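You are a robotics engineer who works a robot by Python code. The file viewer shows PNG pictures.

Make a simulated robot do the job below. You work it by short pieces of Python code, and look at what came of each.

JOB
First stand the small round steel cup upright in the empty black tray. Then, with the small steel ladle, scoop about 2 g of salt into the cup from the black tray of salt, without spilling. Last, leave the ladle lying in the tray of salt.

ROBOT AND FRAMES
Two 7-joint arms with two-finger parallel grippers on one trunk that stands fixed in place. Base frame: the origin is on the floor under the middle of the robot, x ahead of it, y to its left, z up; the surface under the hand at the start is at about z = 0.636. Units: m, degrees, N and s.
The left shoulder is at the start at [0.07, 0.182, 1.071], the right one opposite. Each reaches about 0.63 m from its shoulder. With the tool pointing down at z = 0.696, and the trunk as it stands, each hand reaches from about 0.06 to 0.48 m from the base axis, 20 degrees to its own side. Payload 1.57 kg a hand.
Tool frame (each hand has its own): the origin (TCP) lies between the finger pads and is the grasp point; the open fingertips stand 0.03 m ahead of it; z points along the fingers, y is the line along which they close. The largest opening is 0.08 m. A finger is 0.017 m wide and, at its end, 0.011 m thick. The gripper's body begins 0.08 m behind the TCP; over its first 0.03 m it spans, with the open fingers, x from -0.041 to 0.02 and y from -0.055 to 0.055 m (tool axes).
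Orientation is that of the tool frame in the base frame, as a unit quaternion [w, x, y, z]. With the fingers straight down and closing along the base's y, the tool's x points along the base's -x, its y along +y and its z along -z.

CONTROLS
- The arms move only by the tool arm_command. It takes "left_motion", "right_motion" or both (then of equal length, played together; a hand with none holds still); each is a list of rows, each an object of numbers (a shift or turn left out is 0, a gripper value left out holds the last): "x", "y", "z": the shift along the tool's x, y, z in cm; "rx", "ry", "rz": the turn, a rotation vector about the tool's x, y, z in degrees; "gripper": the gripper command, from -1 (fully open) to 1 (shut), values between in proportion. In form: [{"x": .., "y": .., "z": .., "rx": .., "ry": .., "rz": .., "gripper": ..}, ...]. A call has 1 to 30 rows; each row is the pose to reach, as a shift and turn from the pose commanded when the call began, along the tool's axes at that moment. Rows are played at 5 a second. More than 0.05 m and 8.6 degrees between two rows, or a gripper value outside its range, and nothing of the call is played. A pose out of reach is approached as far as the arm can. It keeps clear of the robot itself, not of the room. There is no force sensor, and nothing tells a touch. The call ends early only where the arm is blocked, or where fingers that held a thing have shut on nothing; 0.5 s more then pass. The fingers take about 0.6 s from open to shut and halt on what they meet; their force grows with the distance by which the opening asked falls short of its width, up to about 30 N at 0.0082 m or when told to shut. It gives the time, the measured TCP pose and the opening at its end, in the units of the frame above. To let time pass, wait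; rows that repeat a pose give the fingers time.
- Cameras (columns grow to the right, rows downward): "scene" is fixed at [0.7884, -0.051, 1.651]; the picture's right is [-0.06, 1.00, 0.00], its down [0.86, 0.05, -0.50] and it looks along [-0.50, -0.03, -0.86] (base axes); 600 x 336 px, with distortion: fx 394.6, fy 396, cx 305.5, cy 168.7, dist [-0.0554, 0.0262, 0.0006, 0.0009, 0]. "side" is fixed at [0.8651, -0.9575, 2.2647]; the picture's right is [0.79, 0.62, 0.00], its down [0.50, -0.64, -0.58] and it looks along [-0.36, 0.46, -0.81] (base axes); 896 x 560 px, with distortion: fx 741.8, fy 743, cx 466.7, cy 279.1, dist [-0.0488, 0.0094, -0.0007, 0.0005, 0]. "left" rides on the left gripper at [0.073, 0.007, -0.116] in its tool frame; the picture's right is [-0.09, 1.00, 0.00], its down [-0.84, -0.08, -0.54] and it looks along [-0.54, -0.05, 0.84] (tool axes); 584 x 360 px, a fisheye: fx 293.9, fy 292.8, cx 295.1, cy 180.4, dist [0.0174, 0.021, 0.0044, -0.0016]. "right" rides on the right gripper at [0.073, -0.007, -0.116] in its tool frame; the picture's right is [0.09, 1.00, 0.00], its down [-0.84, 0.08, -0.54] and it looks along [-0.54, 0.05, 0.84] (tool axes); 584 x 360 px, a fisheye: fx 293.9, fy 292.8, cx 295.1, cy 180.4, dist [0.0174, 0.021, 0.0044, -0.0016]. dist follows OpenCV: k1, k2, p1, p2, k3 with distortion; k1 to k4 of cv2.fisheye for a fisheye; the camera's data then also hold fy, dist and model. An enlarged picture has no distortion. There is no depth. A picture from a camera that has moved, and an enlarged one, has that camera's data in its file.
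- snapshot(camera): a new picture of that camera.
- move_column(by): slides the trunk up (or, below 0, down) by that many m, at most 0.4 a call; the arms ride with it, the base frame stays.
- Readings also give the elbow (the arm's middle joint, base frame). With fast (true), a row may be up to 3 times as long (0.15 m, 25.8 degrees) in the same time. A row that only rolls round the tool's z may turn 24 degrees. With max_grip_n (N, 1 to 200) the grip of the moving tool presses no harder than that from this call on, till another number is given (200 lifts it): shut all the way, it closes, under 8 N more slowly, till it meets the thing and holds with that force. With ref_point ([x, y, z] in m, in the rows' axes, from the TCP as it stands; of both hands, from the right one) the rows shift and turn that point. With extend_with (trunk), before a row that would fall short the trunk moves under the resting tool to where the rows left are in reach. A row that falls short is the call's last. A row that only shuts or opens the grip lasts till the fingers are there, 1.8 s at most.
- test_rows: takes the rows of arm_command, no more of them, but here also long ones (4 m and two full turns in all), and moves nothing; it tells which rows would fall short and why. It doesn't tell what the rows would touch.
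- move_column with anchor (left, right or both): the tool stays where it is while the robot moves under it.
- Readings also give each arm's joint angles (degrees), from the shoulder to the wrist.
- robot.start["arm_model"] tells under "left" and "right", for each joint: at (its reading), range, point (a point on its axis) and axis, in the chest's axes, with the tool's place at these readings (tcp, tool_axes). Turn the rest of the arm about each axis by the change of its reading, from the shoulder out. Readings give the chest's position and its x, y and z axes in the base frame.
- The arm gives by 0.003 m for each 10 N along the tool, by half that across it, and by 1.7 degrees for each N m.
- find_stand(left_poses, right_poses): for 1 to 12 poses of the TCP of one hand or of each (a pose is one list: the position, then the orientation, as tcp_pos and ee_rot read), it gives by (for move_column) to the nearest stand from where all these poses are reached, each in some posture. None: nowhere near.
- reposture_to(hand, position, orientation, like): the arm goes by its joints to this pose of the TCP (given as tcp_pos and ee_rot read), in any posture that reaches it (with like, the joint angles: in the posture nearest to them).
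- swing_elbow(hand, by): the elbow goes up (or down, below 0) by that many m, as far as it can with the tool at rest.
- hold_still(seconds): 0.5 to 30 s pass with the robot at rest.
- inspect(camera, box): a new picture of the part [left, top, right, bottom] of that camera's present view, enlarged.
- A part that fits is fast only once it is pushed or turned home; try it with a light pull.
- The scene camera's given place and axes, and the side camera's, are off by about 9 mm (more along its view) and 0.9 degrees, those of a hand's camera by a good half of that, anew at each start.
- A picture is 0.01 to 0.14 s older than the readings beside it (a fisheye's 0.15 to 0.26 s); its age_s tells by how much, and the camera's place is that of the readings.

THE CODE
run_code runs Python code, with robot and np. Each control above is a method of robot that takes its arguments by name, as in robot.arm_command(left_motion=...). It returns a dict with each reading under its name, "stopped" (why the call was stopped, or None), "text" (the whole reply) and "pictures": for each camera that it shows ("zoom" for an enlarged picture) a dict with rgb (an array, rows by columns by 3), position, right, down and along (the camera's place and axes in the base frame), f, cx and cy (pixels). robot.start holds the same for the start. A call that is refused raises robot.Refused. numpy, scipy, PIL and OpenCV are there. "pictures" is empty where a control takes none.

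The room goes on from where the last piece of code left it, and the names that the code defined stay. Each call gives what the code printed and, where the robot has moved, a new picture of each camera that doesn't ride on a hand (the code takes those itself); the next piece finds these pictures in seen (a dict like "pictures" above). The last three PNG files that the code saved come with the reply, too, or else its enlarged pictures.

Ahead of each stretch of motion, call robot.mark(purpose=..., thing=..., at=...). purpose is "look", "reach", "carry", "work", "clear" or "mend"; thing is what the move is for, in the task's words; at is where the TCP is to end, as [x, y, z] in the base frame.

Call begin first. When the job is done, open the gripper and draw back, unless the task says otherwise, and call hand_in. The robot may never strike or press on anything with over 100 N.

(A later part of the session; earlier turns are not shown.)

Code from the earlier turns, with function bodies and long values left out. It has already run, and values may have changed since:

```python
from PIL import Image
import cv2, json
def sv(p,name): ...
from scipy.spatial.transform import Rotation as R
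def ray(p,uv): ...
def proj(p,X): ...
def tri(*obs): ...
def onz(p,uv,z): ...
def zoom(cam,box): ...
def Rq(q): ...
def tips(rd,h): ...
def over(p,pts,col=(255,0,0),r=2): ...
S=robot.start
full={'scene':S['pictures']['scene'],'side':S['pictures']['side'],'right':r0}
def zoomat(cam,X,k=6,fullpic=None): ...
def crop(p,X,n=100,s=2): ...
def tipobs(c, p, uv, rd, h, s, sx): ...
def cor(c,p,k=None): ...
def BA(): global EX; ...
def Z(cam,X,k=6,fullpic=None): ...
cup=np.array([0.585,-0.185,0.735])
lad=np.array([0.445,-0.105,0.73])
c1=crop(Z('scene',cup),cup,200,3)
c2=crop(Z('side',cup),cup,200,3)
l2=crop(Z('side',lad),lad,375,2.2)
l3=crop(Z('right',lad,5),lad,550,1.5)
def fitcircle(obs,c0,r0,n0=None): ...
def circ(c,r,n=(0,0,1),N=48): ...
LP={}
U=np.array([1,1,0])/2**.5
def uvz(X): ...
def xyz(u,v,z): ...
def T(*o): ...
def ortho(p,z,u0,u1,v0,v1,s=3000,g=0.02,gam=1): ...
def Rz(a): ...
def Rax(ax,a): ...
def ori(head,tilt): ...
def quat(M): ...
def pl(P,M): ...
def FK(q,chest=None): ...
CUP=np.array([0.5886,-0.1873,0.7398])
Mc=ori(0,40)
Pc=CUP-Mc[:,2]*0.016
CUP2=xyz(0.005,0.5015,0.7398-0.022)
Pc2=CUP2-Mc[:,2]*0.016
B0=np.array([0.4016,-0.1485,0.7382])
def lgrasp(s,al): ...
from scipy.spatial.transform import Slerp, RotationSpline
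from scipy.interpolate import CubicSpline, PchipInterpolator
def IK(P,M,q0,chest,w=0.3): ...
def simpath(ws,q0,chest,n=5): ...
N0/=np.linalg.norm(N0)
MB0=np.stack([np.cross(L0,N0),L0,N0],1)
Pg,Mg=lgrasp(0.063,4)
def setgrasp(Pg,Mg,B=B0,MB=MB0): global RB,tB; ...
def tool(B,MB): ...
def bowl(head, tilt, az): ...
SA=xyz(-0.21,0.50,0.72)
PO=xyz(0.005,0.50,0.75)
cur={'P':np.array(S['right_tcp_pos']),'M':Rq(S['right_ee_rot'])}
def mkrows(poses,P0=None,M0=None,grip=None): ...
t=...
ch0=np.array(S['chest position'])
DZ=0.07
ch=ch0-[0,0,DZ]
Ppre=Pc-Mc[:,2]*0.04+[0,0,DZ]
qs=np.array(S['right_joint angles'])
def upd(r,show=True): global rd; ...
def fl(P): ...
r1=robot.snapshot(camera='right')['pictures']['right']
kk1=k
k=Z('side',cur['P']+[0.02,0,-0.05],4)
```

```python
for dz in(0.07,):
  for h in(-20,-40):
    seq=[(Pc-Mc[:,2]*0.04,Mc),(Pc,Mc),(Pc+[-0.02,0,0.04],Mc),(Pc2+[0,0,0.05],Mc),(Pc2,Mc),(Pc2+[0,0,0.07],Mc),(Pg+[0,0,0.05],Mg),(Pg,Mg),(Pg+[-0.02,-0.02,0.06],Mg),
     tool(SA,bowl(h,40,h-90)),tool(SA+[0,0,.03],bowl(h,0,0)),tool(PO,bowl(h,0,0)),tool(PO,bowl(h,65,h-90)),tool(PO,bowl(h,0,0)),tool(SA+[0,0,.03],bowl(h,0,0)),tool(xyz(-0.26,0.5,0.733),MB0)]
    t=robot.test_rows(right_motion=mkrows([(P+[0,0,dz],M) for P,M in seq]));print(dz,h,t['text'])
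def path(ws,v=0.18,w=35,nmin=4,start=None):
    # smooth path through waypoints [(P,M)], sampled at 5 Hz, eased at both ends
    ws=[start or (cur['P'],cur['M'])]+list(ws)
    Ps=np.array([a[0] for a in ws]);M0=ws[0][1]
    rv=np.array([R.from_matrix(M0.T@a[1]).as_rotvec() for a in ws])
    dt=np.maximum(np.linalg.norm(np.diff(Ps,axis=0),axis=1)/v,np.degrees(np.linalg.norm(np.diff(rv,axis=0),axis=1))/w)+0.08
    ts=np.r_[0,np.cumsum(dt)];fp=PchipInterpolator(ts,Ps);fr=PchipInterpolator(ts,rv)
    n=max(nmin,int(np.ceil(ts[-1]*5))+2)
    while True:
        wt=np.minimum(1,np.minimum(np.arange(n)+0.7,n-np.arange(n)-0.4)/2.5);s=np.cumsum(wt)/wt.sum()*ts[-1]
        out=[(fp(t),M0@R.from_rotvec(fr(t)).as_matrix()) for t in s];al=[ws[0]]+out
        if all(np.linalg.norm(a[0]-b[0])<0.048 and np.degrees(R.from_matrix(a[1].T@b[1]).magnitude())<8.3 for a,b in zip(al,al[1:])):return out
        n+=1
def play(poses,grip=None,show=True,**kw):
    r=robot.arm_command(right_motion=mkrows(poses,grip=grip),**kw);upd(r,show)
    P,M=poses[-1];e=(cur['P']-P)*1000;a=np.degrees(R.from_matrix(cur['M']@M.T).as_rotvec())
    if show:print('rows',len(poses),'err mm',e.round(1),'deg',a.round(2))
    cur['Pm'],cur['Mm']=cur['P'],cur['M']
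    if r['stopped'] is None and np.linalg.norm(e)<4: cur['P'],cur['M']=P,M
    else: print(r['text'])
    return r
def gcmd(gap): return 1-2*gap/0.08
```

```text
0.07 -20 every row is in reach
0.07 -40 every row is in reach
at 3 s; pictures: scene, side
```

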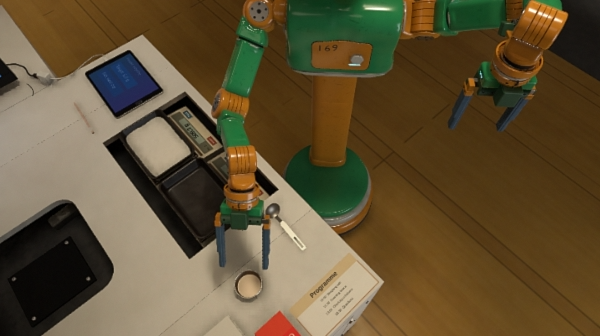

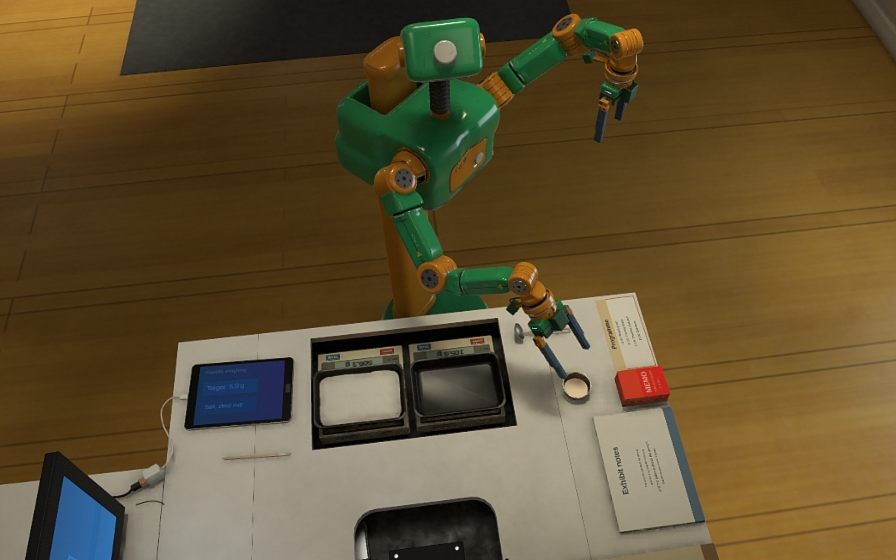

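```python
robot.mark(purpose='reach',thing='small round steel cup',at=fl(Pc))
upd(robot.move_column(by=-DZ))
play(path([(Pc,Mc)],v=0.08))
full['right']=robot.snapshot(camera='right')['pictures']['right']
k=Z('right',CUP,2.2);Image.fromarray(over(k,np.vstack([circ([0.5886,-0.1873,0.7405],0.033),tips(rd,'right')]),r=1)).save('a.png')
k=Z('side',cur['P']+[-0.03,0,0],4);sv(k,'b.png')
```

```text
t 4.8 stop None P [ 0.5521 -0.1877  0.784 ] gap 0.0801 q [46.9, 20.5, -26.2, 80.7, 21.7, -78.6, 21.2] elbow [0.2349, -0.2491, 0.8752] chest [0.0032, 0.0013, 1.0011]
t 6.2 stop None P [ 0.5808 -0.188   0.7507] gap 0.0801 q [50.5, 16.0, -27.6, 62.3, 20.8, -65.9, 17.1] elbow [0.2478, -0.2317, 0.8816] chest [0.0035, 0.0014, 1.0011]
rows 5 err mm [ 2.5 -0.7 -1.4] deg [ 0.19  0.23 -0.18]
at 6 s; pictures: scene, side, a.png, b.png
```

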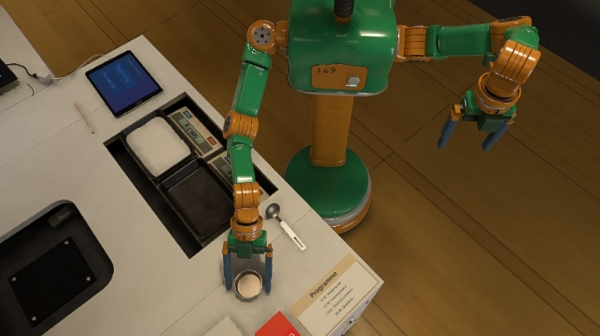

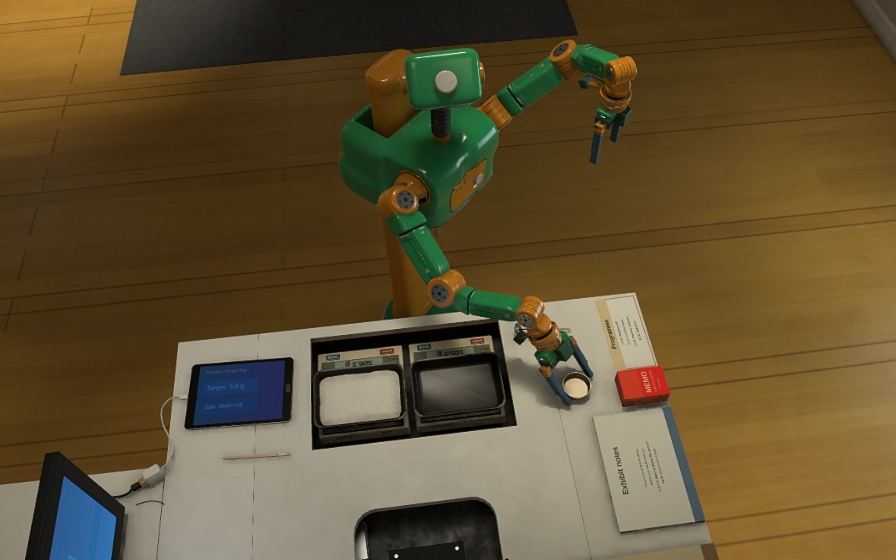

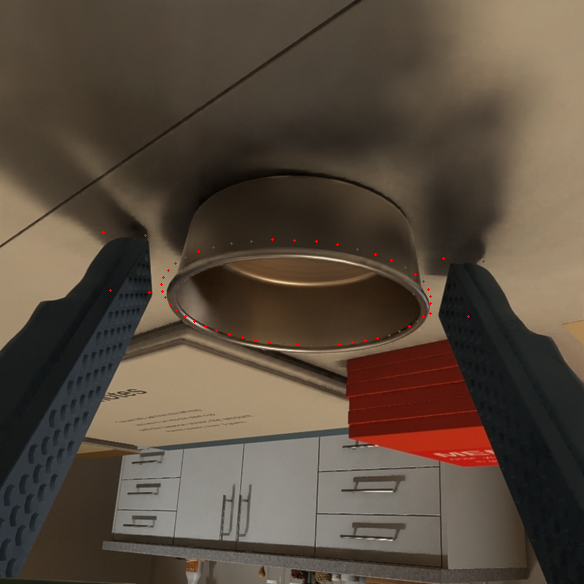

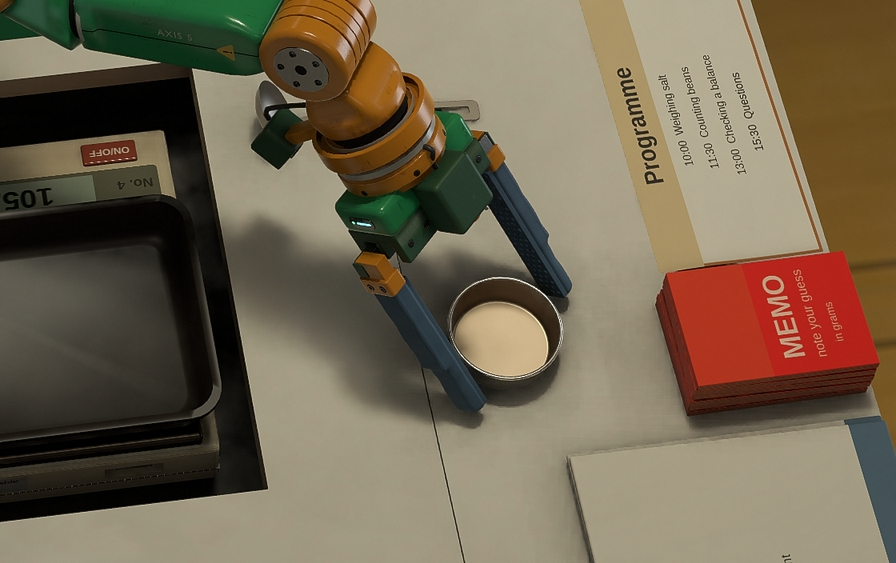

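```python
kk2=Z('right',CUP,2.2)
print(fitcircle([(kk1,[(295,156),(418,258),(300,352),(172,255)]),(kk2,[(298,247),(430,305),(300,352),(166,292)])],cup,0.03))
robot.mark(purpose='reach',thing='small round steel cup',at=fl(Pc))
play([(Pc,Mc)],grip=1,max_grip_n=15)
gcup=(cur['Pm'].copy(),cur['Mm'].copy())
kg=zoom('right',[160,50,430,215])
if 0.058<rd['right_finger_gap']<0.069:
    robot.mark(purpose='carry',thing='small round steel cup',at=fl(Pc2))
    play(path([(Pc+[-0.012,-0.012,0.035],Mc),((Pc+Pc2)/2+[0,0,0.056],Mc),(Pc2+[0.015,0.01,0.052],Mc),(Pc2+[0,0,0.018],Mc)],v=0.16))
full['right']=robot.snapshot(camera='right')['pictures']['right']
kh=zoom('right',[160,50,430,215]);Image.fromarray(np.hstack([kg['rgb'],kh['rgb']])).save('a.png')
k1=Z('side',CUP2,6);sv(k1,'b.png');k2=Z('scene',CUP2,4);sv(k2,'c.png')
```

```text
(array([ 0.5861, -0.1867,  0.7432,  0.0323]), np.float64(0.6374258989008886))
t 7.5 stop None P [ 0.5805 -0.1875  0.7509] gap 0.062 q [50.6, 15.9, -27.7, 62.3, 20.7, -66.1, 17.2] elbow [0.2478, -0.2317, 0.8816] chest [0.0033, 0.0013, 1.0011]
rows 1 err mm [ 2.2 -0.2 -1.2] deg [ 0.04  0.23 -0.11]
t 11.2 stop None P [ 0.3471 -0.3515  0.7467] gap 0.062 q [-25.3, 40.6, 34.2, 123.4, 51.0, -71.1, 0.2] elbow [0.0204, -0.3344, 0.8508] chest [0.0024, -0.0003, 1.0016]
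rows 14 err mm [-0.8 -0.4 -1.4] deg [ 0.04  0.23 -0.11]
at 11 s; pictures: scene, side, a.png, b.png, c.png
```

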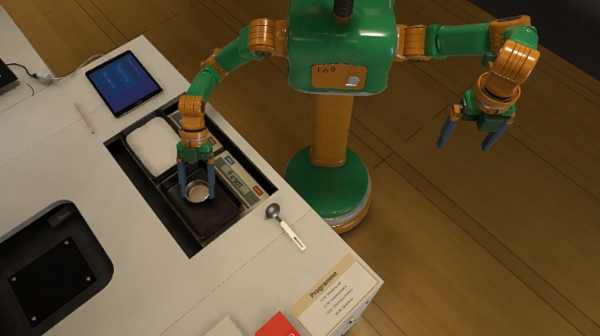

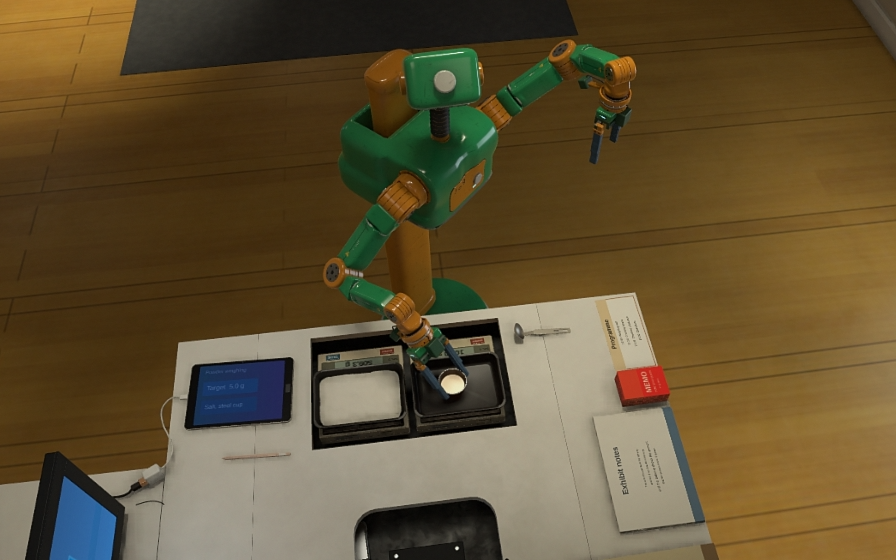

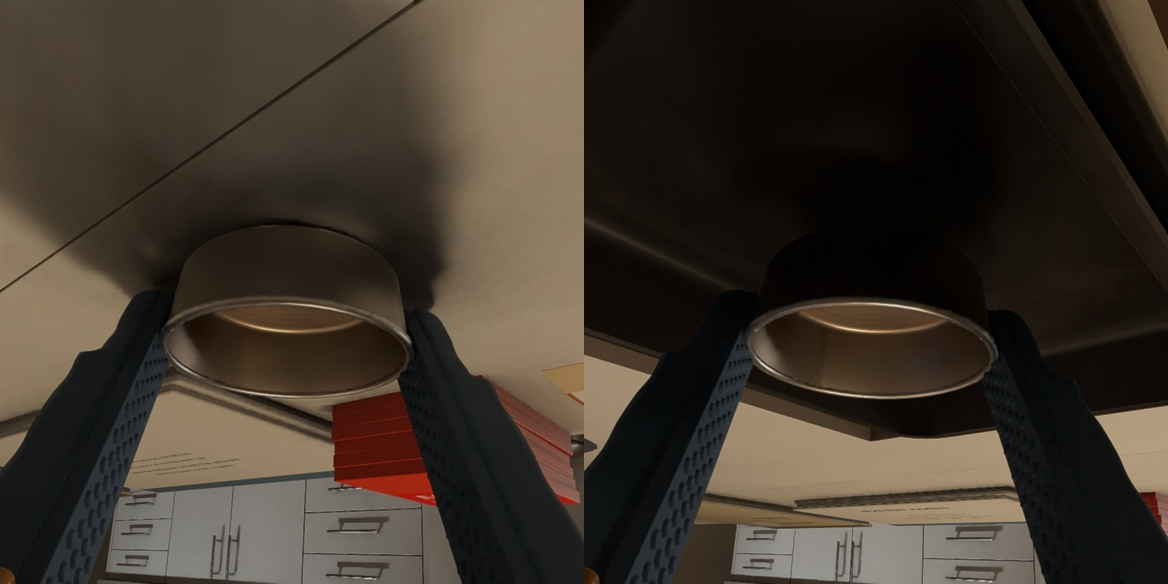

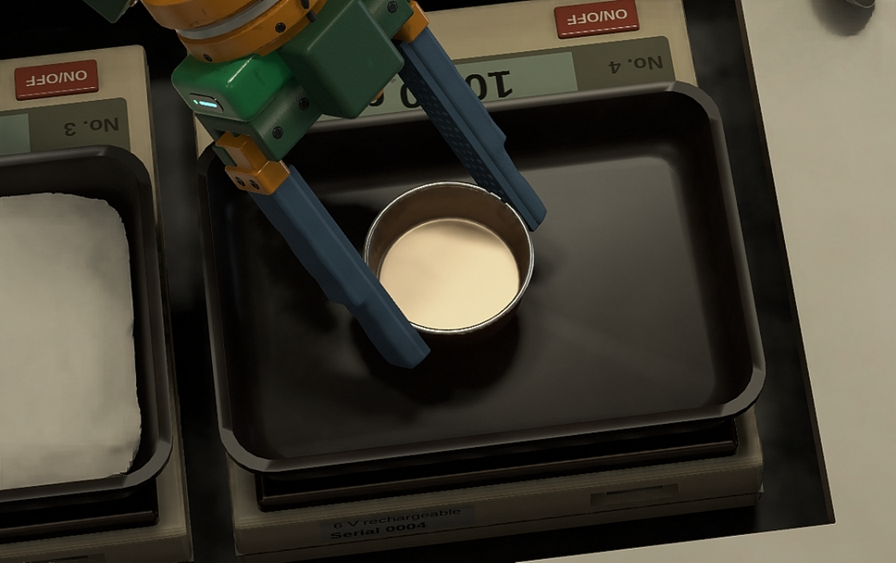

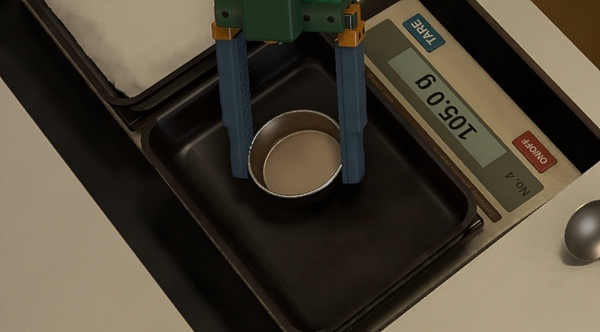

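```python
def fitrim(pics,c0,r0):
    # refine outer rim by bright ridge search
    c=np.array(c0,float);r=r0
    for it in range(2):
        obs=[]
        for p in pics:
            g=cv2.GaussianBlur(p['rgb'].astype(np.float32).mean(2),(0,0),0.7);g=g-cv2.GaussianBlur(g,(0,0),p['f']/np.linalg.norm(c-p['position'])*0.0012);uv=[]
            rs=np.linspace(r-0.0025/(it+1),r+0.0025/(it+1),41);Q=np.stack([proj(p,circ(c,x,N=36)) for x in rs],1).astype(np.float32)
            val=cv2.remap(g,Q[...,0],Q[...,1],cv2.INTER_LINEAR);th=np.percentile(val.max(1),35)
            uv=[Q[i,val[i].argmax()] for i in range(36) if val[i].max()>th and 0<val[i].argmax()<40];obs.append((p,uv))
        x,e=fitcircle(obs,c,r);c,r=x[:3],x[3]
    return x,e
print(fitrim([c1,c2],[0.5886,-0.1873,0.7405],0.032))
x,e=fitcircle([(k1,[(447,182),(534,258),(455,333),(364,255)]),(k2,[(297,109),(248,157),(292,198),(338,170)])],CUP2+[0,0,.018],0.032);print(x,e)
print(fitrim([k1,k2],x[:3],0.032))
```

```text
(array([ 0.588 , -0.1873,  0.7407,  0.0318]), np.float64(0.9468004274310126))
[ 0.357  -0.3509  0.7381  0.0324] 0.6499153027791
(array([ 0.3566, -0.3509,  0.7378,  0.0318]), np.float64(0.6122141418658679))
at 11 s; pictures: none, as the robot has not moved
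```

```python
D3=xyz(-0.21,0.398,0.675);D4=xyz(0.015,0.398,0.675)
def disp(cams=('scene','side')):
    rows=[]
    for c in cams:
        row=[]
        for D in(D3,D4):
            p=Z(c,D,6);u=D@U
            row.append(ortho(p,0.675,u-0.06,u+0.06,0.38,0.418,2500,g=0,gam=0.8)[::-1,::-1][:94,:299])
        rows.append(np.hstack(row))
    return np.vstack(rows)
robot.mark(purpose='carry',thing='small round steel cup',at=fl(Pc2))
play(path([(Pc2,Mc)],v=0.04))
Image.fromarray(disp()).save('a.png')
k1=Z('side',CUP2,6);k2=Z('scene',CUP2,6);print(fitrim([k1,k2],[0.3566,-0.3509,0.72],0.0318))
```

```text
t 12.5 stop None P [ 0.3488 -0.3512  0.731 ] gap 0.062 q [-25.5, 38.7, 31.5, 121.0, 48.9, -67.5, -1.7] elbow [0.0163, -0.3291, 0.8456] chest [0.0016, 0.0016, 1.002]
rows 5 err mm [ 0.9 -0.1  0.9] deg [ 0.   -0.13  0.  ]
(array([ 0.3579, -0.3495,  0.7211,  0.0318]), np.float64(0.5100524295597111))
at 12 s; pictures: scene, side, a.png
```

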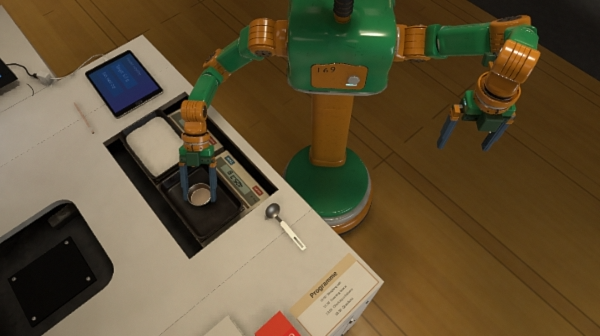

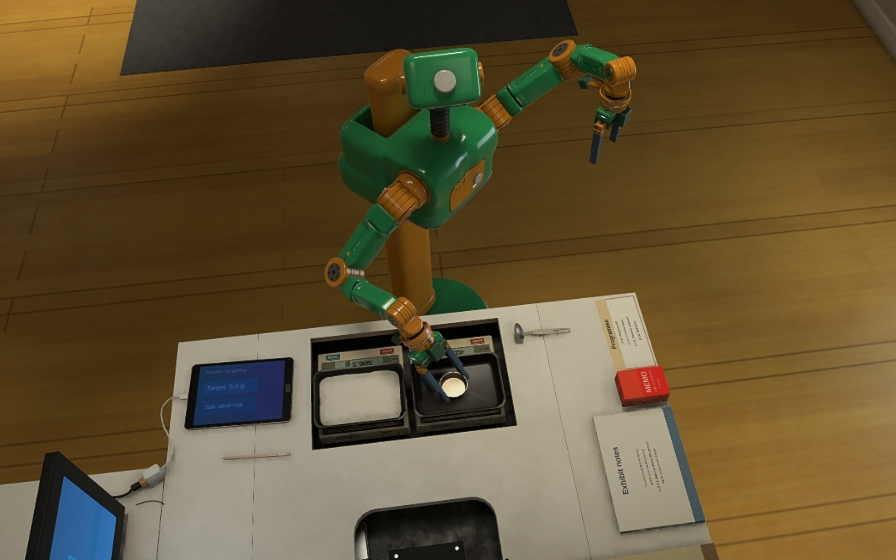

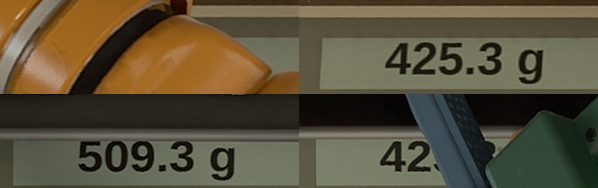

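```python
robot.mark(purpose='clear',thing='small round steel cup',at=fl(Pc2+[0,0,0.06]))
play([(Pc2,Mc)],grip=-1)
robot.mark(purpose='reach',thing='small steel ladle',at=fl(Pg))
Mmid=Slerp([0,1],R.from_matrix([Mc,Mg]))
ps=path([(Pc2+[-0.004,0,0.05],Mc),((Pc2+Pg)/2+[0,0,0.085],Mmid(0.5).as_matrix()),(Pg+[-0.005,-0.008,0.058],Mmid(0.97).as_matrix()),(Pg+[0,0,0.02],Mg)],v=0.18)
n=len(ps);g=[-1 if i<5 else float(np.interp(i,[4,9],[-1,gcmd(0.036)])) for i in range(n)]
print(robot.test_rows(right_motion=mkrows(ps))['text'])
play(ps,grip=g)
full['right']=robot.snapshot(camera='right')['pictures']['right']
LPa=np.array(list(LP.values()));ov=np.vstack([LPa,circ(B0,0.021,N0,24),tips(rd,'right')])
kl=Z('right',lad,1.7);Image.fromarray(over(kl,ov,r=1)).resize((1000,1000)).save('a.png')
k1=Z('side',lad,6);k2=Z('scene',lad,6)
Image.fromarray(np.hstack([over(crop(k1,lad,400,2),ov),over(crop(k2,lad,400,2),ov)])).save('b.png')
Image.fromarray(disp()).save('c.png')
print(fitrim([Z('side',CUP2,6),Z('scene',CUP2,6)],[0.3575,-0.35,0.721],0.0318))
```

```text
t 13.0 stop None P [ 0.3488 -0.3493  0.7282] gap 0.0799 q [-25.5, 38.5, 31.2, 120.8, 48.6, -67.2, -1.7] elbow [0.0178, -0.3281, 0.8459] chest [0.0026, -0.0012, 1.0016]
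rows 1 err mm [ 0.9  1.8 -1.9] deg [ 0.04  0.12 -0.11]
every row is in reach
t 17.2 stop None P [ 0.4501 -0.1035  0.7703] gap 0.036 q [80.1, 10.8, -73.7, 51.2, 72.9, -98.8, -5.5] elbow [0.2843, -0.2011, 0.9708] chest [0.0021, 0.0001, 1.0011]
rows 15 err mm [ 1.1  0.4 -1.1] deg [0.03 0.21 0.28]
(array([ 0.358 , -0.3496,  0.7208,  0.0318]), np.float64(0.35475943441754765))
at 17 s; pictures: scene, side, a.png, b.png, c.png
```

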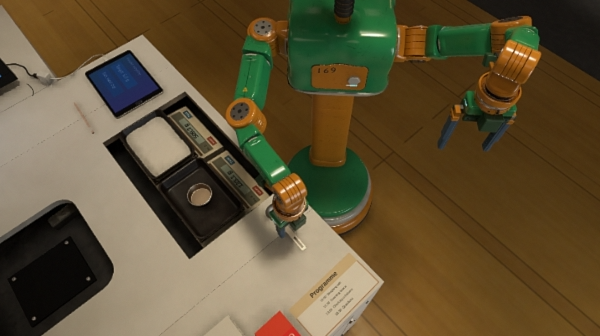

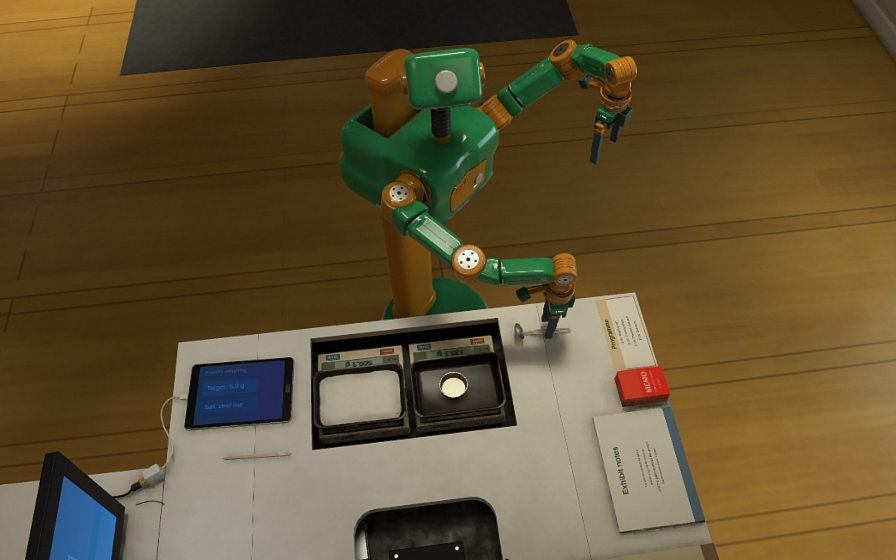

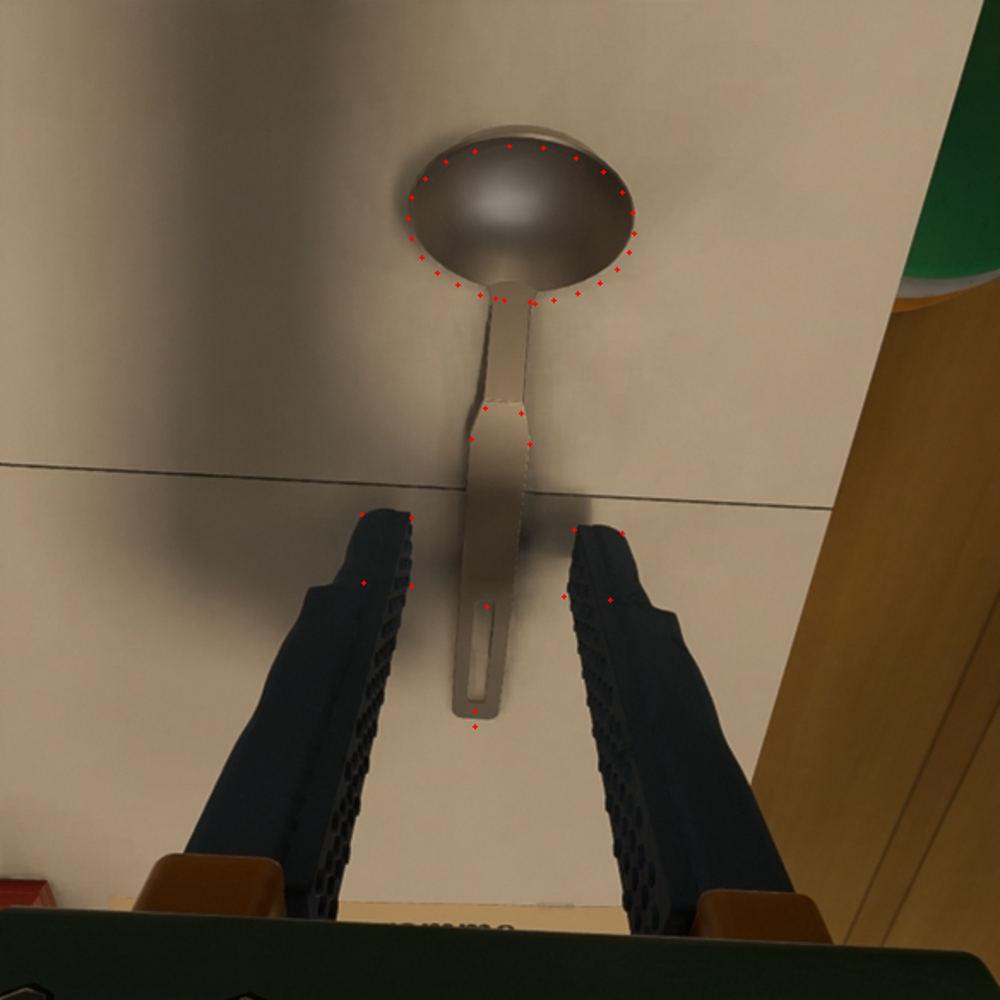

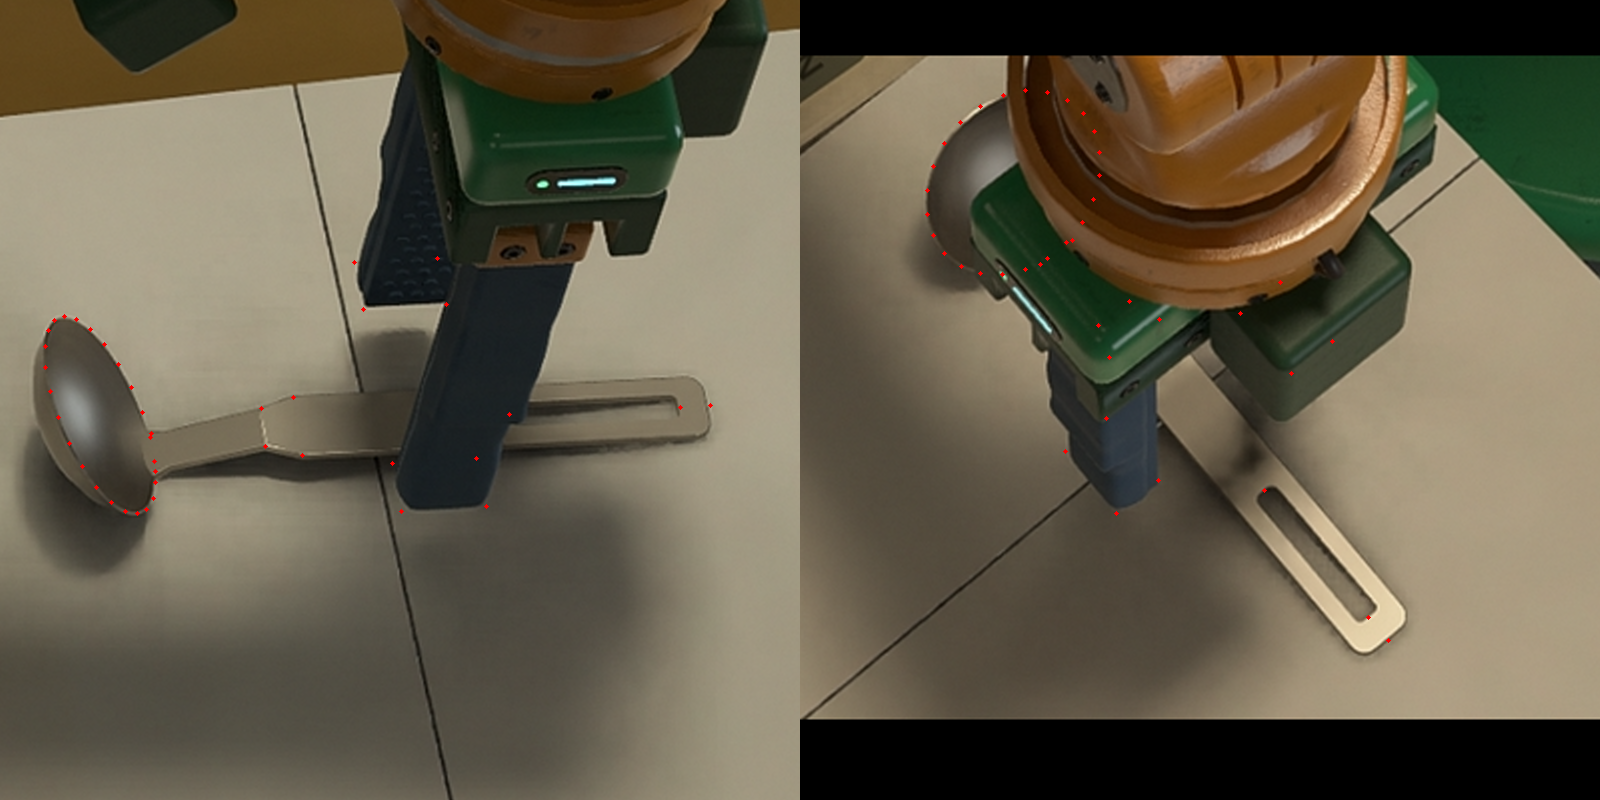

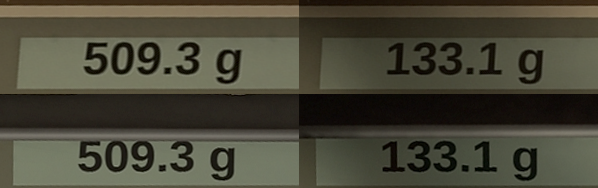

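```python
CUPR=np.array([0.358,-0.3496,0.7208])
Pg1=Pg+[0,0,-0.0008]
robot.mark(purpose='reach',thing='small steel ladle',at=fl(Pg1))
ps=path([(Pg1,Mg)],v=0.06)
play(ps+[(Pg1,Mg)],grip=[None]*len(ps)+[1],max_grip_n=20)
full['right']=robot.snapshot(camera='right')['pictures']['right']
HB=[190,0,400,170]
kg=zoom('right',HB);sv(kg,'a.png')
ov=np.vstack([LPa,circ(B0,0.021,N0,24)])
k1=Z('side',lad,6);k2=Z('scene',lad,6)
Image.fromarray(np.hstack([over(crop(k1,lad,400,2),ov),over(crop(k2,lad,400,2),ov)])).save('b.png')
```

```text
t 19.5 stop None P [ 0.4485 -0.1036  0.7506] gap 0.0132 q [77.6, 10.3, -74.2, 49.9, 71.6, -96.2, -5.8] elbow [0.2867, -0.201, 0.9617] chest [0.0018, 0.001, 1.0004]
rows 6 err mm [-0.5  0.3 -0. ] deg [-0.04  0.05  0.03]
at 20 s; pictures: scene, side, a.png, b.png
```

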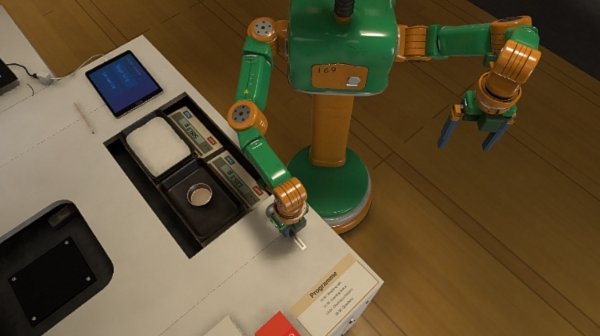

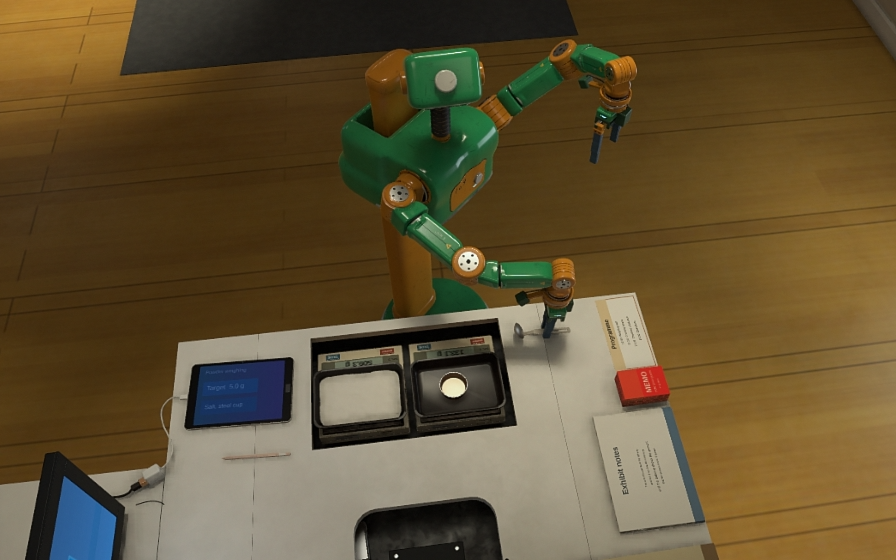

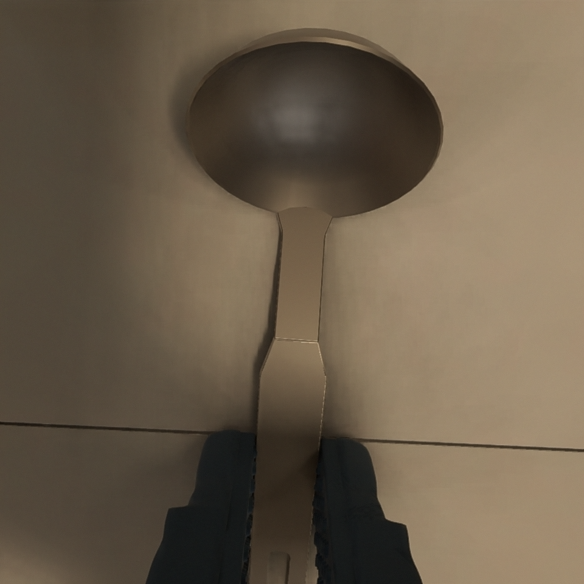

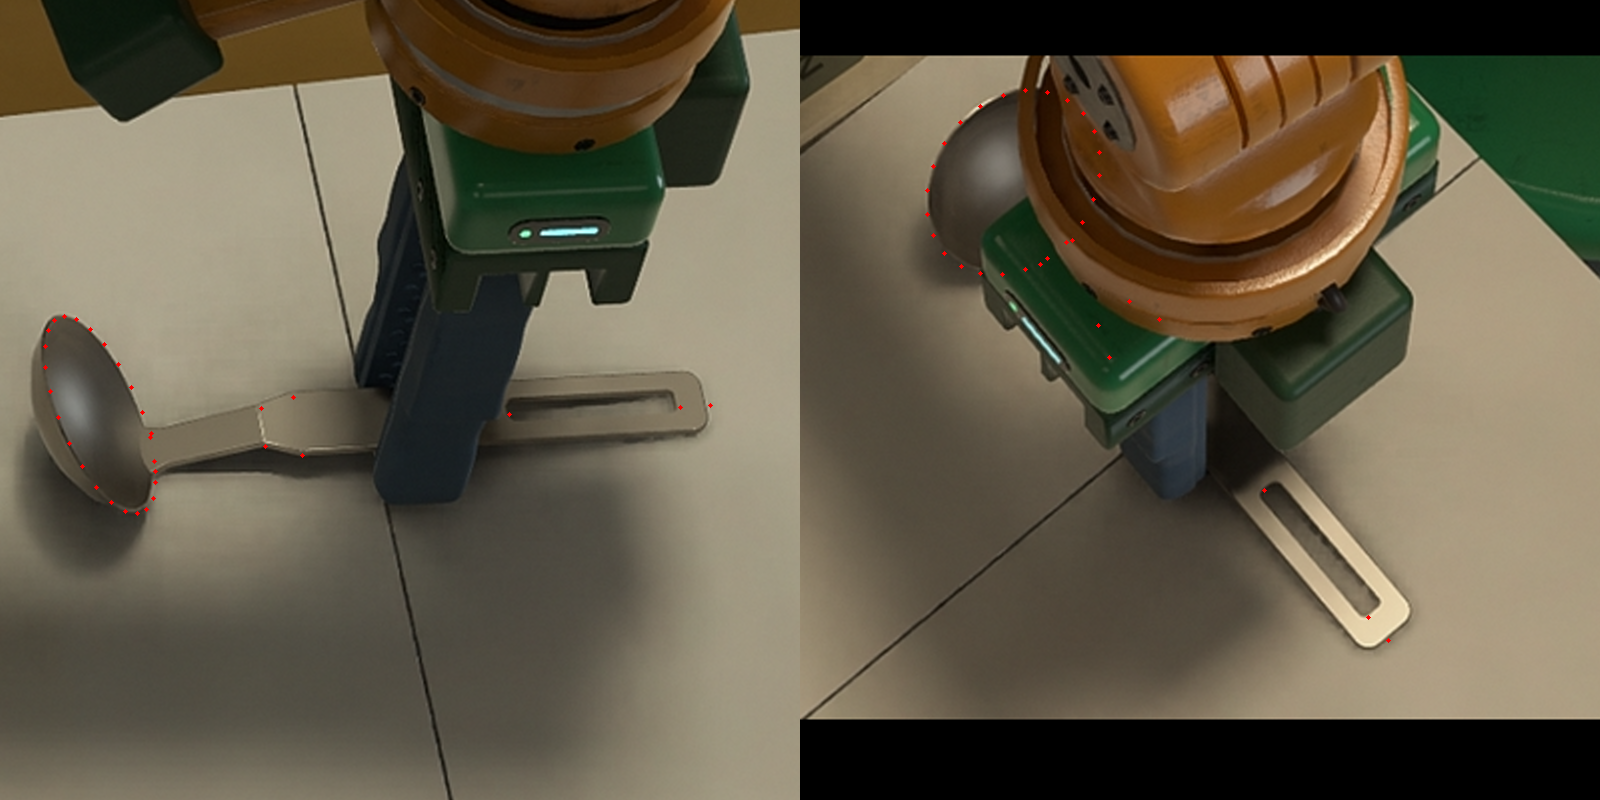

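```python
def cap(B,MB,h,r=0.021,N=40,K=10):
    Rs=(r*r+h*h)/(2*h);a=np.arcsin(r/Rs);out=[]
    for t in np.linspace(0.02,a,K):
        ph=np.linspace(0,2*np.pi,N,endpoint=False)
        out.append(np.stack([Rs*np.sin(t)*np.cos(ph),Rs*np.sin(t)*np.sin(ph),np.full(N,Rs-h-Rs*np.cos(t))],1))
    return np.vstack(out)@MB.T+B
ims=[]
for p in(l3,l2):
    q=crop(p,B0,280,2.5);im=q['rgb'].copy()
    for h,col in((0.010,(255,0,0)),(0.013,(0,255,0))):
        cv2.polylines(im,[cv2.convexHull(proj(q,cap(B0,MB0,h)).astype(np.int32))],True,col,1)
    ims.append(im)
Image.fromarray(np.hstack(ims)).save('a.png')
setgrasp(Pg1,Mg,B0+[-0.0006,0.0003,0])
sph=np.random.RandomState(0).randn(200,3);sph/=np.linalg.norm(sph,axis=1)[:,None]
PARTS={'body':np.array([[x,y,z] for x in(-0.02,0.02) for y in(-0.045,0.045) for z in(-0.08,-0.12)]+[[-0.045,y,z] for y in(-.02,.02) for z in(-0.08,-0.12)]),
'ring':np.vstack([circ([0,0,z],0.04) for z in(-0.12,-0.16)]),'cam':np.array([0.078,-0.007,-0.126])+0.024*sph,'wrist':np.array([0,0,-0.21])+0.04*sph,
'fing':np.array([[x,y*t,z] for x in(-0.01,0.01) for y in(-1,1) for z,t in((0.03,0.018),(-0.06,0.028))]),'hend':np.array([Mg.T@(LP['end']-Pg1)])}
def clear(P,M): return {k:round(float((v@M.T+P)[:,2].min()),3) for k,v in PARTS.items()}
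def lip(L,head,tilt,az):
    MB=bowl(head,tilt,az);d=Rax(Rz(az)[:,1],tilt)@Rz(az)[:,0]
    return tool(np.array(L)-0.021*d,MB)
for az in(-125,-110):
    print('scoop',az,clear(*lip(xyz(-0.21,0.5,0.707),-35,40,az)))
    for t in(30,50,65,80): print(az,t,clear(*lip(CUPR+[0,0,0.01],-35,t,az)))
```

```text
scoop -125 {'body': 0.764, 'ring': 0.788, 'cam': 0.751, 'wrist': 0.826, 'fing': 0.735, 'hend': 0.792}
-125 30 {'body': 0.8, 'ring': 0.824, 'cam': 0.781, 'wrist': 0.866, 'fing': 0.762, 'hend': 0.823}
-125 50 {'body': 0.773, 'ring': 0.796, 'cam': 0.767, 'wrist': 0.829, 'fing': 0.755, 'hend': 0.807}
-125 65 {'body': 0.748, 'ring': 0.768, 'cam': 0.752, 'wrist': 0.79, 'fing': 0.748, 'hend': 0.789}
-125 80 {'body': 0.723, 'ring': 0.735, 'cam': 0.734, 'wrist': 0.744, 'fing': 0.739, 'hend': 0.767}
scoop -110 {'body': 0.773, 'ring': 0.803, 'cam': 0.771, 'wrist': 0.85, 'fing': 0.728, 'hend': 0.778}
-110 30 {'body': 0.808, 'ring': 0.836, 'cam': 0.797, 'wrist': 0.885, 'fing': 0.757, 'hend': 0.812}
-110 50 {'body': 0.784, 'ring': 0.813, 'cam': 0.791, 'wrist': 0.856, 'fing': 0.747, 'hend': 0.79}
-110 65 {'body': 0.761, 'ring': 0.787, 'cam': 0.781, 'wrist': 0.823, 'fing': 0.738, 'hend': 0.769}
-110 80 {'body': 0.736, 'ring': 0.754, 'cam': 0.765, 'wrist': 0.78, 'fing': 0.728, 'hend': 0.746}
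at 20 s; pictures: a.png
```

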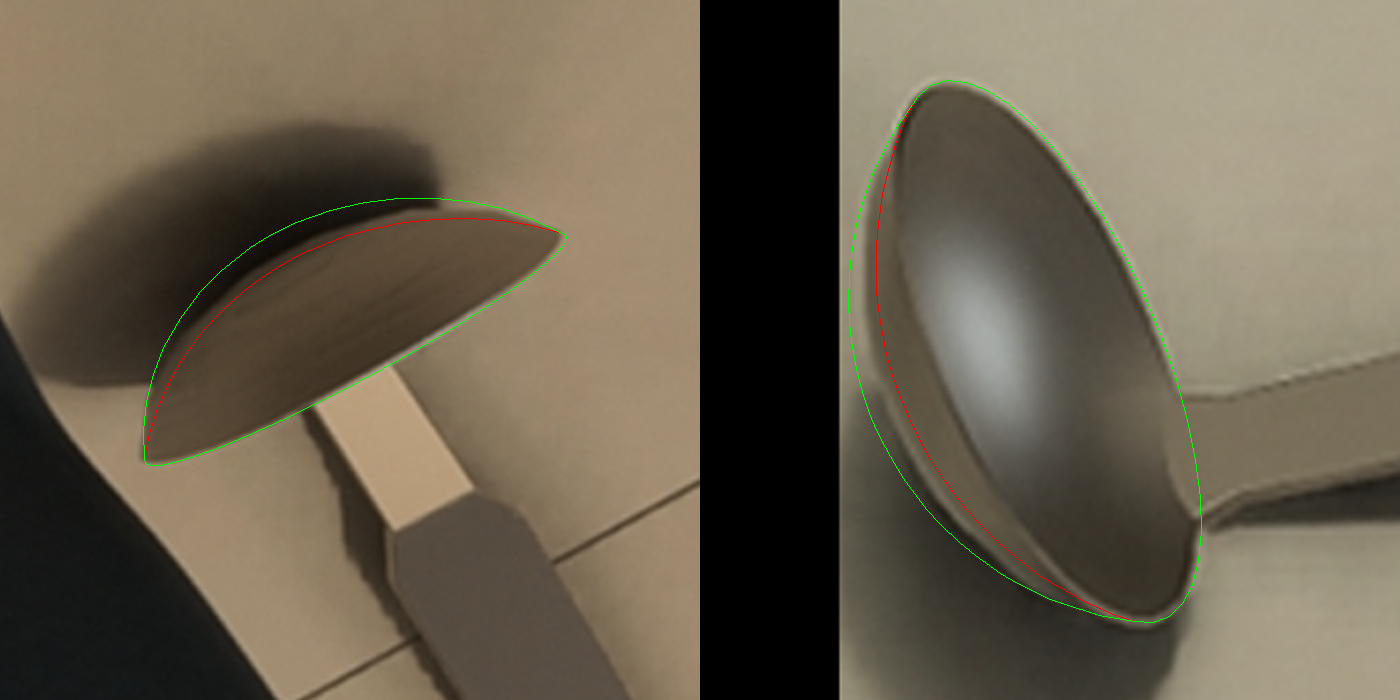

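```python
HD,AZ=-40,-120;DS=Rz(AZ)[:,0]
PARTS['bowl']=cap(tB,RB,0.011)
LS0=xyz(-0.185,0.485,0.732)
Ps,Ms=lip(LS0,HD,42,AZ)
sl=Slerp([0,1],R.from_matrix([Mg,Ms]))
mid=(Pg1+Ps)/2;mid[2]=0.835
near=Ps+(Pg1-Ps)*0.1;near[2]=Ps[2]+0.03
ps=path([(Pg1+[-0.008,-0.006,0.04],sl(0.02).as_matrix()),(mid,sl(0.5).as_matrix()),(near,sl(0.92).as_matrix()),(Ps,Ms)],v=0.17,w=33)
print(len(ps),Ps,[min(clear(*p).values()) for p in ps])
t=robot.test_rows(right_motion=mkrows(ps))['text'];print(t)
if t.startswith('every'):
    robot.mark(purpose='carry',thing='small steel ladle',at=fl(Ps))
    play(ps)
def bowlnow(): return cur['P']+cur['M']@tB,cur['M']@RB
def views(ov=True,n=300):
    global kh,k1,k2
    B,MB=bowlnow();kh=zoom('right',HB);k1=crop(Z('side',B,6),B,n,584/n);k2=crop(Z('scene',B,6),B,n*0.75,584/(n*0.75))
    o=circ(B,0.021,MB[:,2],24) if ov else np.array([[0,0,0.]])
    top=np.hstack([kh['rgb'][:583,:583],over(k1,o,r=1)[:583,:583],over(k2,o,r=1)[:583,:583]])
    d=disp();bot=np.zeros((d.shape[0],top.shape[1],3),np.uint8);bot[:,:d.shape[1]]=d
    Image.fromarray(np.vstack([top,bot])).save('a.png')
views()
```

```text
23 [ 0.2199 -0.5119  0.788 ] [0.728, 0.747, 0.762, 0.769, 0.774, 0.778, 0.78, 0.781, 0.782, 0.781, 0.78, 0.779, 0.777, 0.775, 0.773, 0.77, 0.768, 0.765, 0.762, 0.758, 0.746, 0.735, 0.731]
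every row is in reach
t 25.1 stop None P [ 0.2194 -0.5124  0.7868] gap 0.0132 q [102.0, 140.3, -113.8, 93.4, 133.6, -36.8, -17.2] elbow [-0.0802, -0.3361, 0.9593] chest [0.001, -0.0007, 1.0007]
rows 23 err mm [-0.5 -0.5 -1.2] deg [0.21 0.06 0.11]
at 25 s; pictures: scene, side, a.png
```

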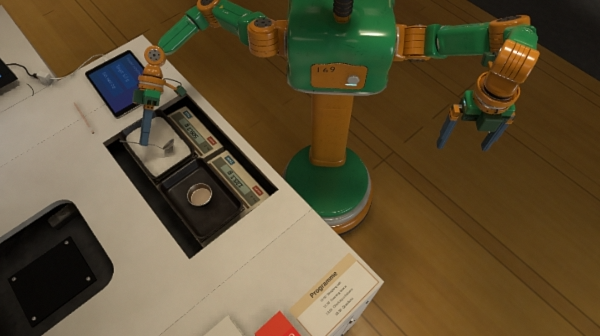

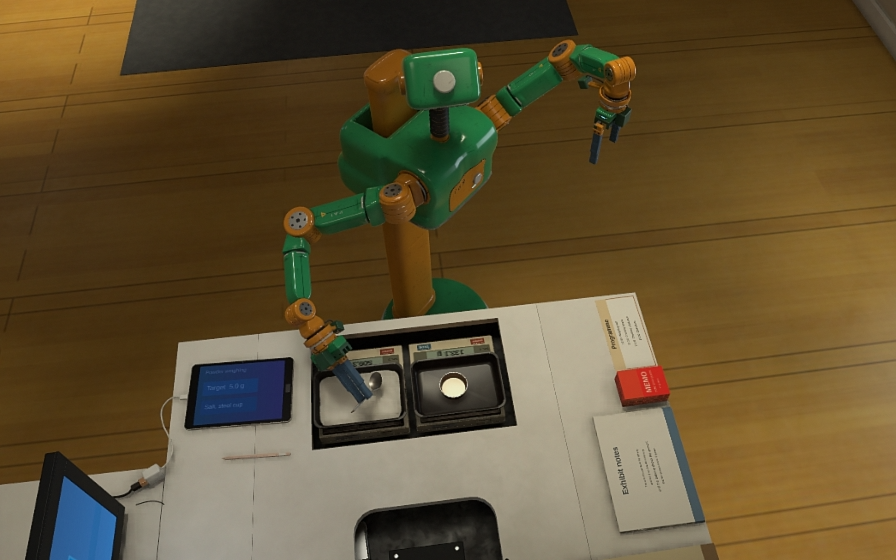

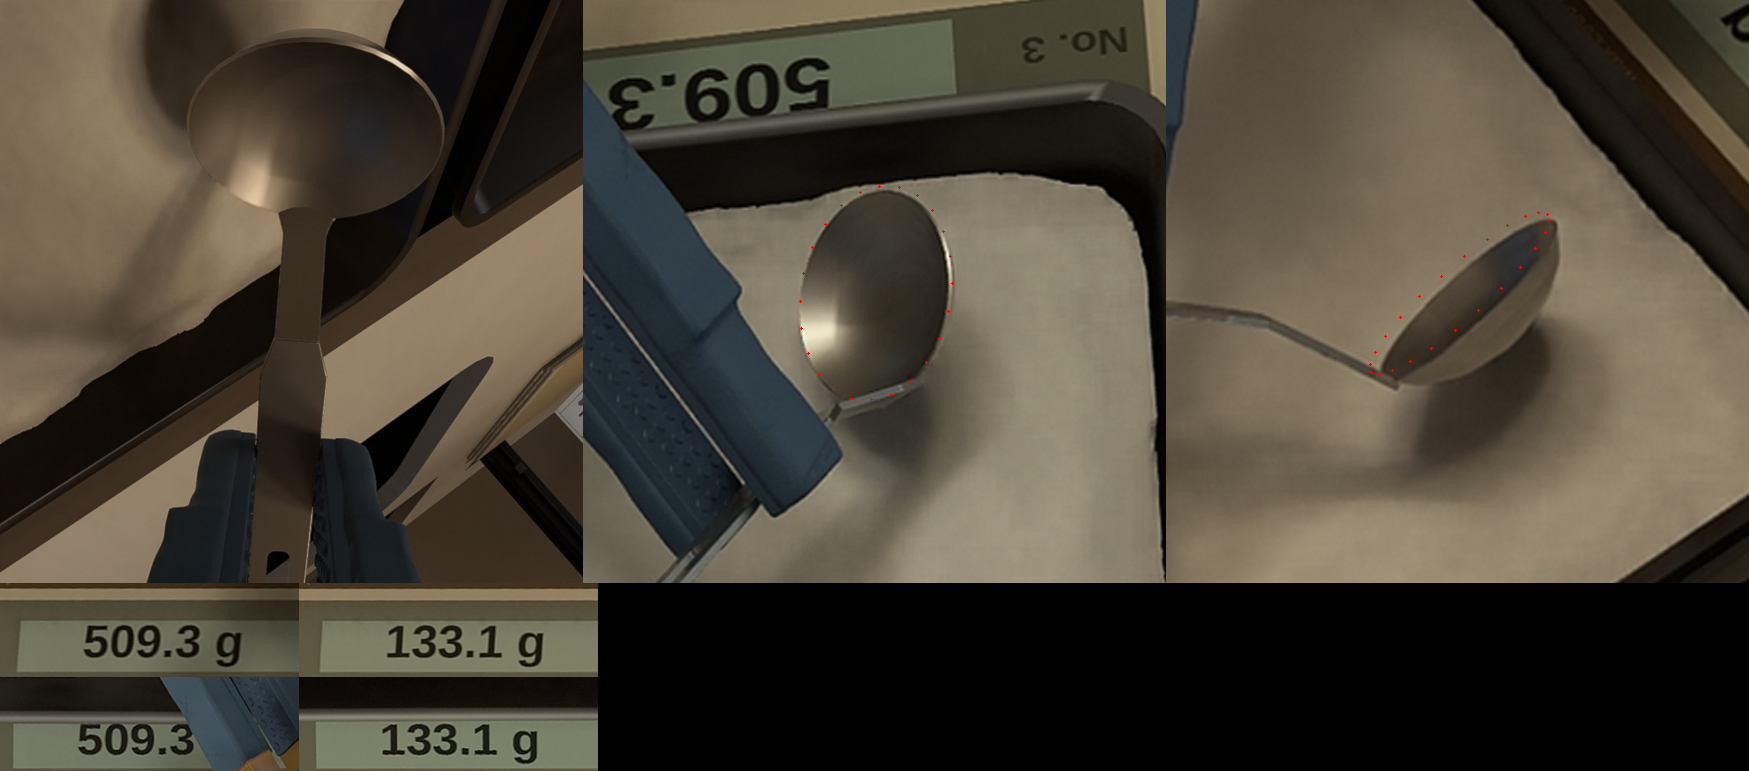

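```python
B,MB=bowlnow();C0=B+0.0145*MB[:,2]
def sc(d,z,t,C0=C0):
    MB=bowl(HD,t,AZ);C=C0+DS*d;C[2]=z+0.0255;return tool(C-0.0145*MB[:,2],MB)
SC=[sc(*a) for a in[(0.004,0.717,42),(0.014,0.7080,40),(0.027,0.706,32),(0.036,0.7075,18),(0.040,0.716,6),(0.039,0.738,0)]]
LPO=CUPR-DS*0.008+[0,0,0.012]
seq=SC+[lip(LPO+[0,0,0.016],HD,0,AZ),lip(LPO,HD,35,AZ),lip(LPO,HD,75,AZ),lip(LPO+[0,0,0.016],HD,10,AZ),SC[-1],tool(xyz(-0.26,0.5,0.735),MB0)]
print(robot.test_rows(right_motion=mkrows(seq))['text'])
simpath([(str(i),*p) for i,p in enumerate(seq)],rd['right_joint angles'],rd['chest position'],n=6);
```

```text
every row is in reach
0 [ 106.  140. -117.   90.  132.  -38.  -19.] err 0.0 elbow [-0.2929  0.1853  0.9479] wrist [-0.3155  0.3781  0.8891] cam z 0.795
1 [ 108.  140. -117.   87.  131.  -39.  -21.] err 0.0 elbow [-0.2914  0.1874  0.9425] wrist [-0.3202  0.3793  0.8835] cam z 0.787
2 [ 103.  140. -116.   92.  125.  -32.  -19.] err 0.0 elbow [-0.2946  0.1847  0.9554] wrist [-0.3117  0.377   0.8933] cam z 0.789
3 [  83.  136. -115.  105.  114.  -11.   -7.] err 0.0 elbow [-0.2988  0.1932  1.0077] wrist [-0.2805  0.3687  0.9077] cam z 0.794
4 [  42.  129. -103.  116.  129.   20.  -11.] err 0.0 elbow [-0.2694  0.2475  1.0864] wrist [-0.2486  0.3601  0.919 ] cam z 0.803
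5 [ 27. 133. -93. 123. 139.  28. -16.] err 0.0 elbow [-0.2465  0.2595  1.1176] wrist [-0.2297  0.3551  0.9396] cam z 0.824
6 [-37. 147. -27. 134. 164.  53.   4.] err 27.3 elbow [-0.0839  0.3541  1.1308] wrist [-0.0603  0.3713  0.9301] cam z 0.824
7 [-30. 132. -34. 128. 149.  47.  28.] err 20.9 elbow [-0.139   0.3583  1.11  ] wrist [-0.0922  0.3847  0.9144] cam z 0.813
8 [-23. 100. -48.  97.  90.  55.  87.] err 0.0 elbow [-0.2181  0.3475  1.0155] wrist [-0.1885  0.4105  0.8251] cam z 0.784
9 [-34. 147. -28. 133. 164.  49.  11.] err 16.6 elbow [-0.0881  0.3502  1.1357] wrist [-0.0603  0.3746  0.9363] cam z 0.828
10 [-17. 135. -80. 123. 127.  52.  18.] err 10.3 elbow [-0.1686  0.3299  1.1313] wrist [-0.2297  0.3551  0.9395] cam z 0.824
11 [-59. 146. -57.  83.  45.  46.  46.] err 0.0 elbow [-0.0694  0.3829  1.0772] wrist [-0.18    0.503   0.9569] cam z 0.868
at 25 s; pictures: scene, side
```

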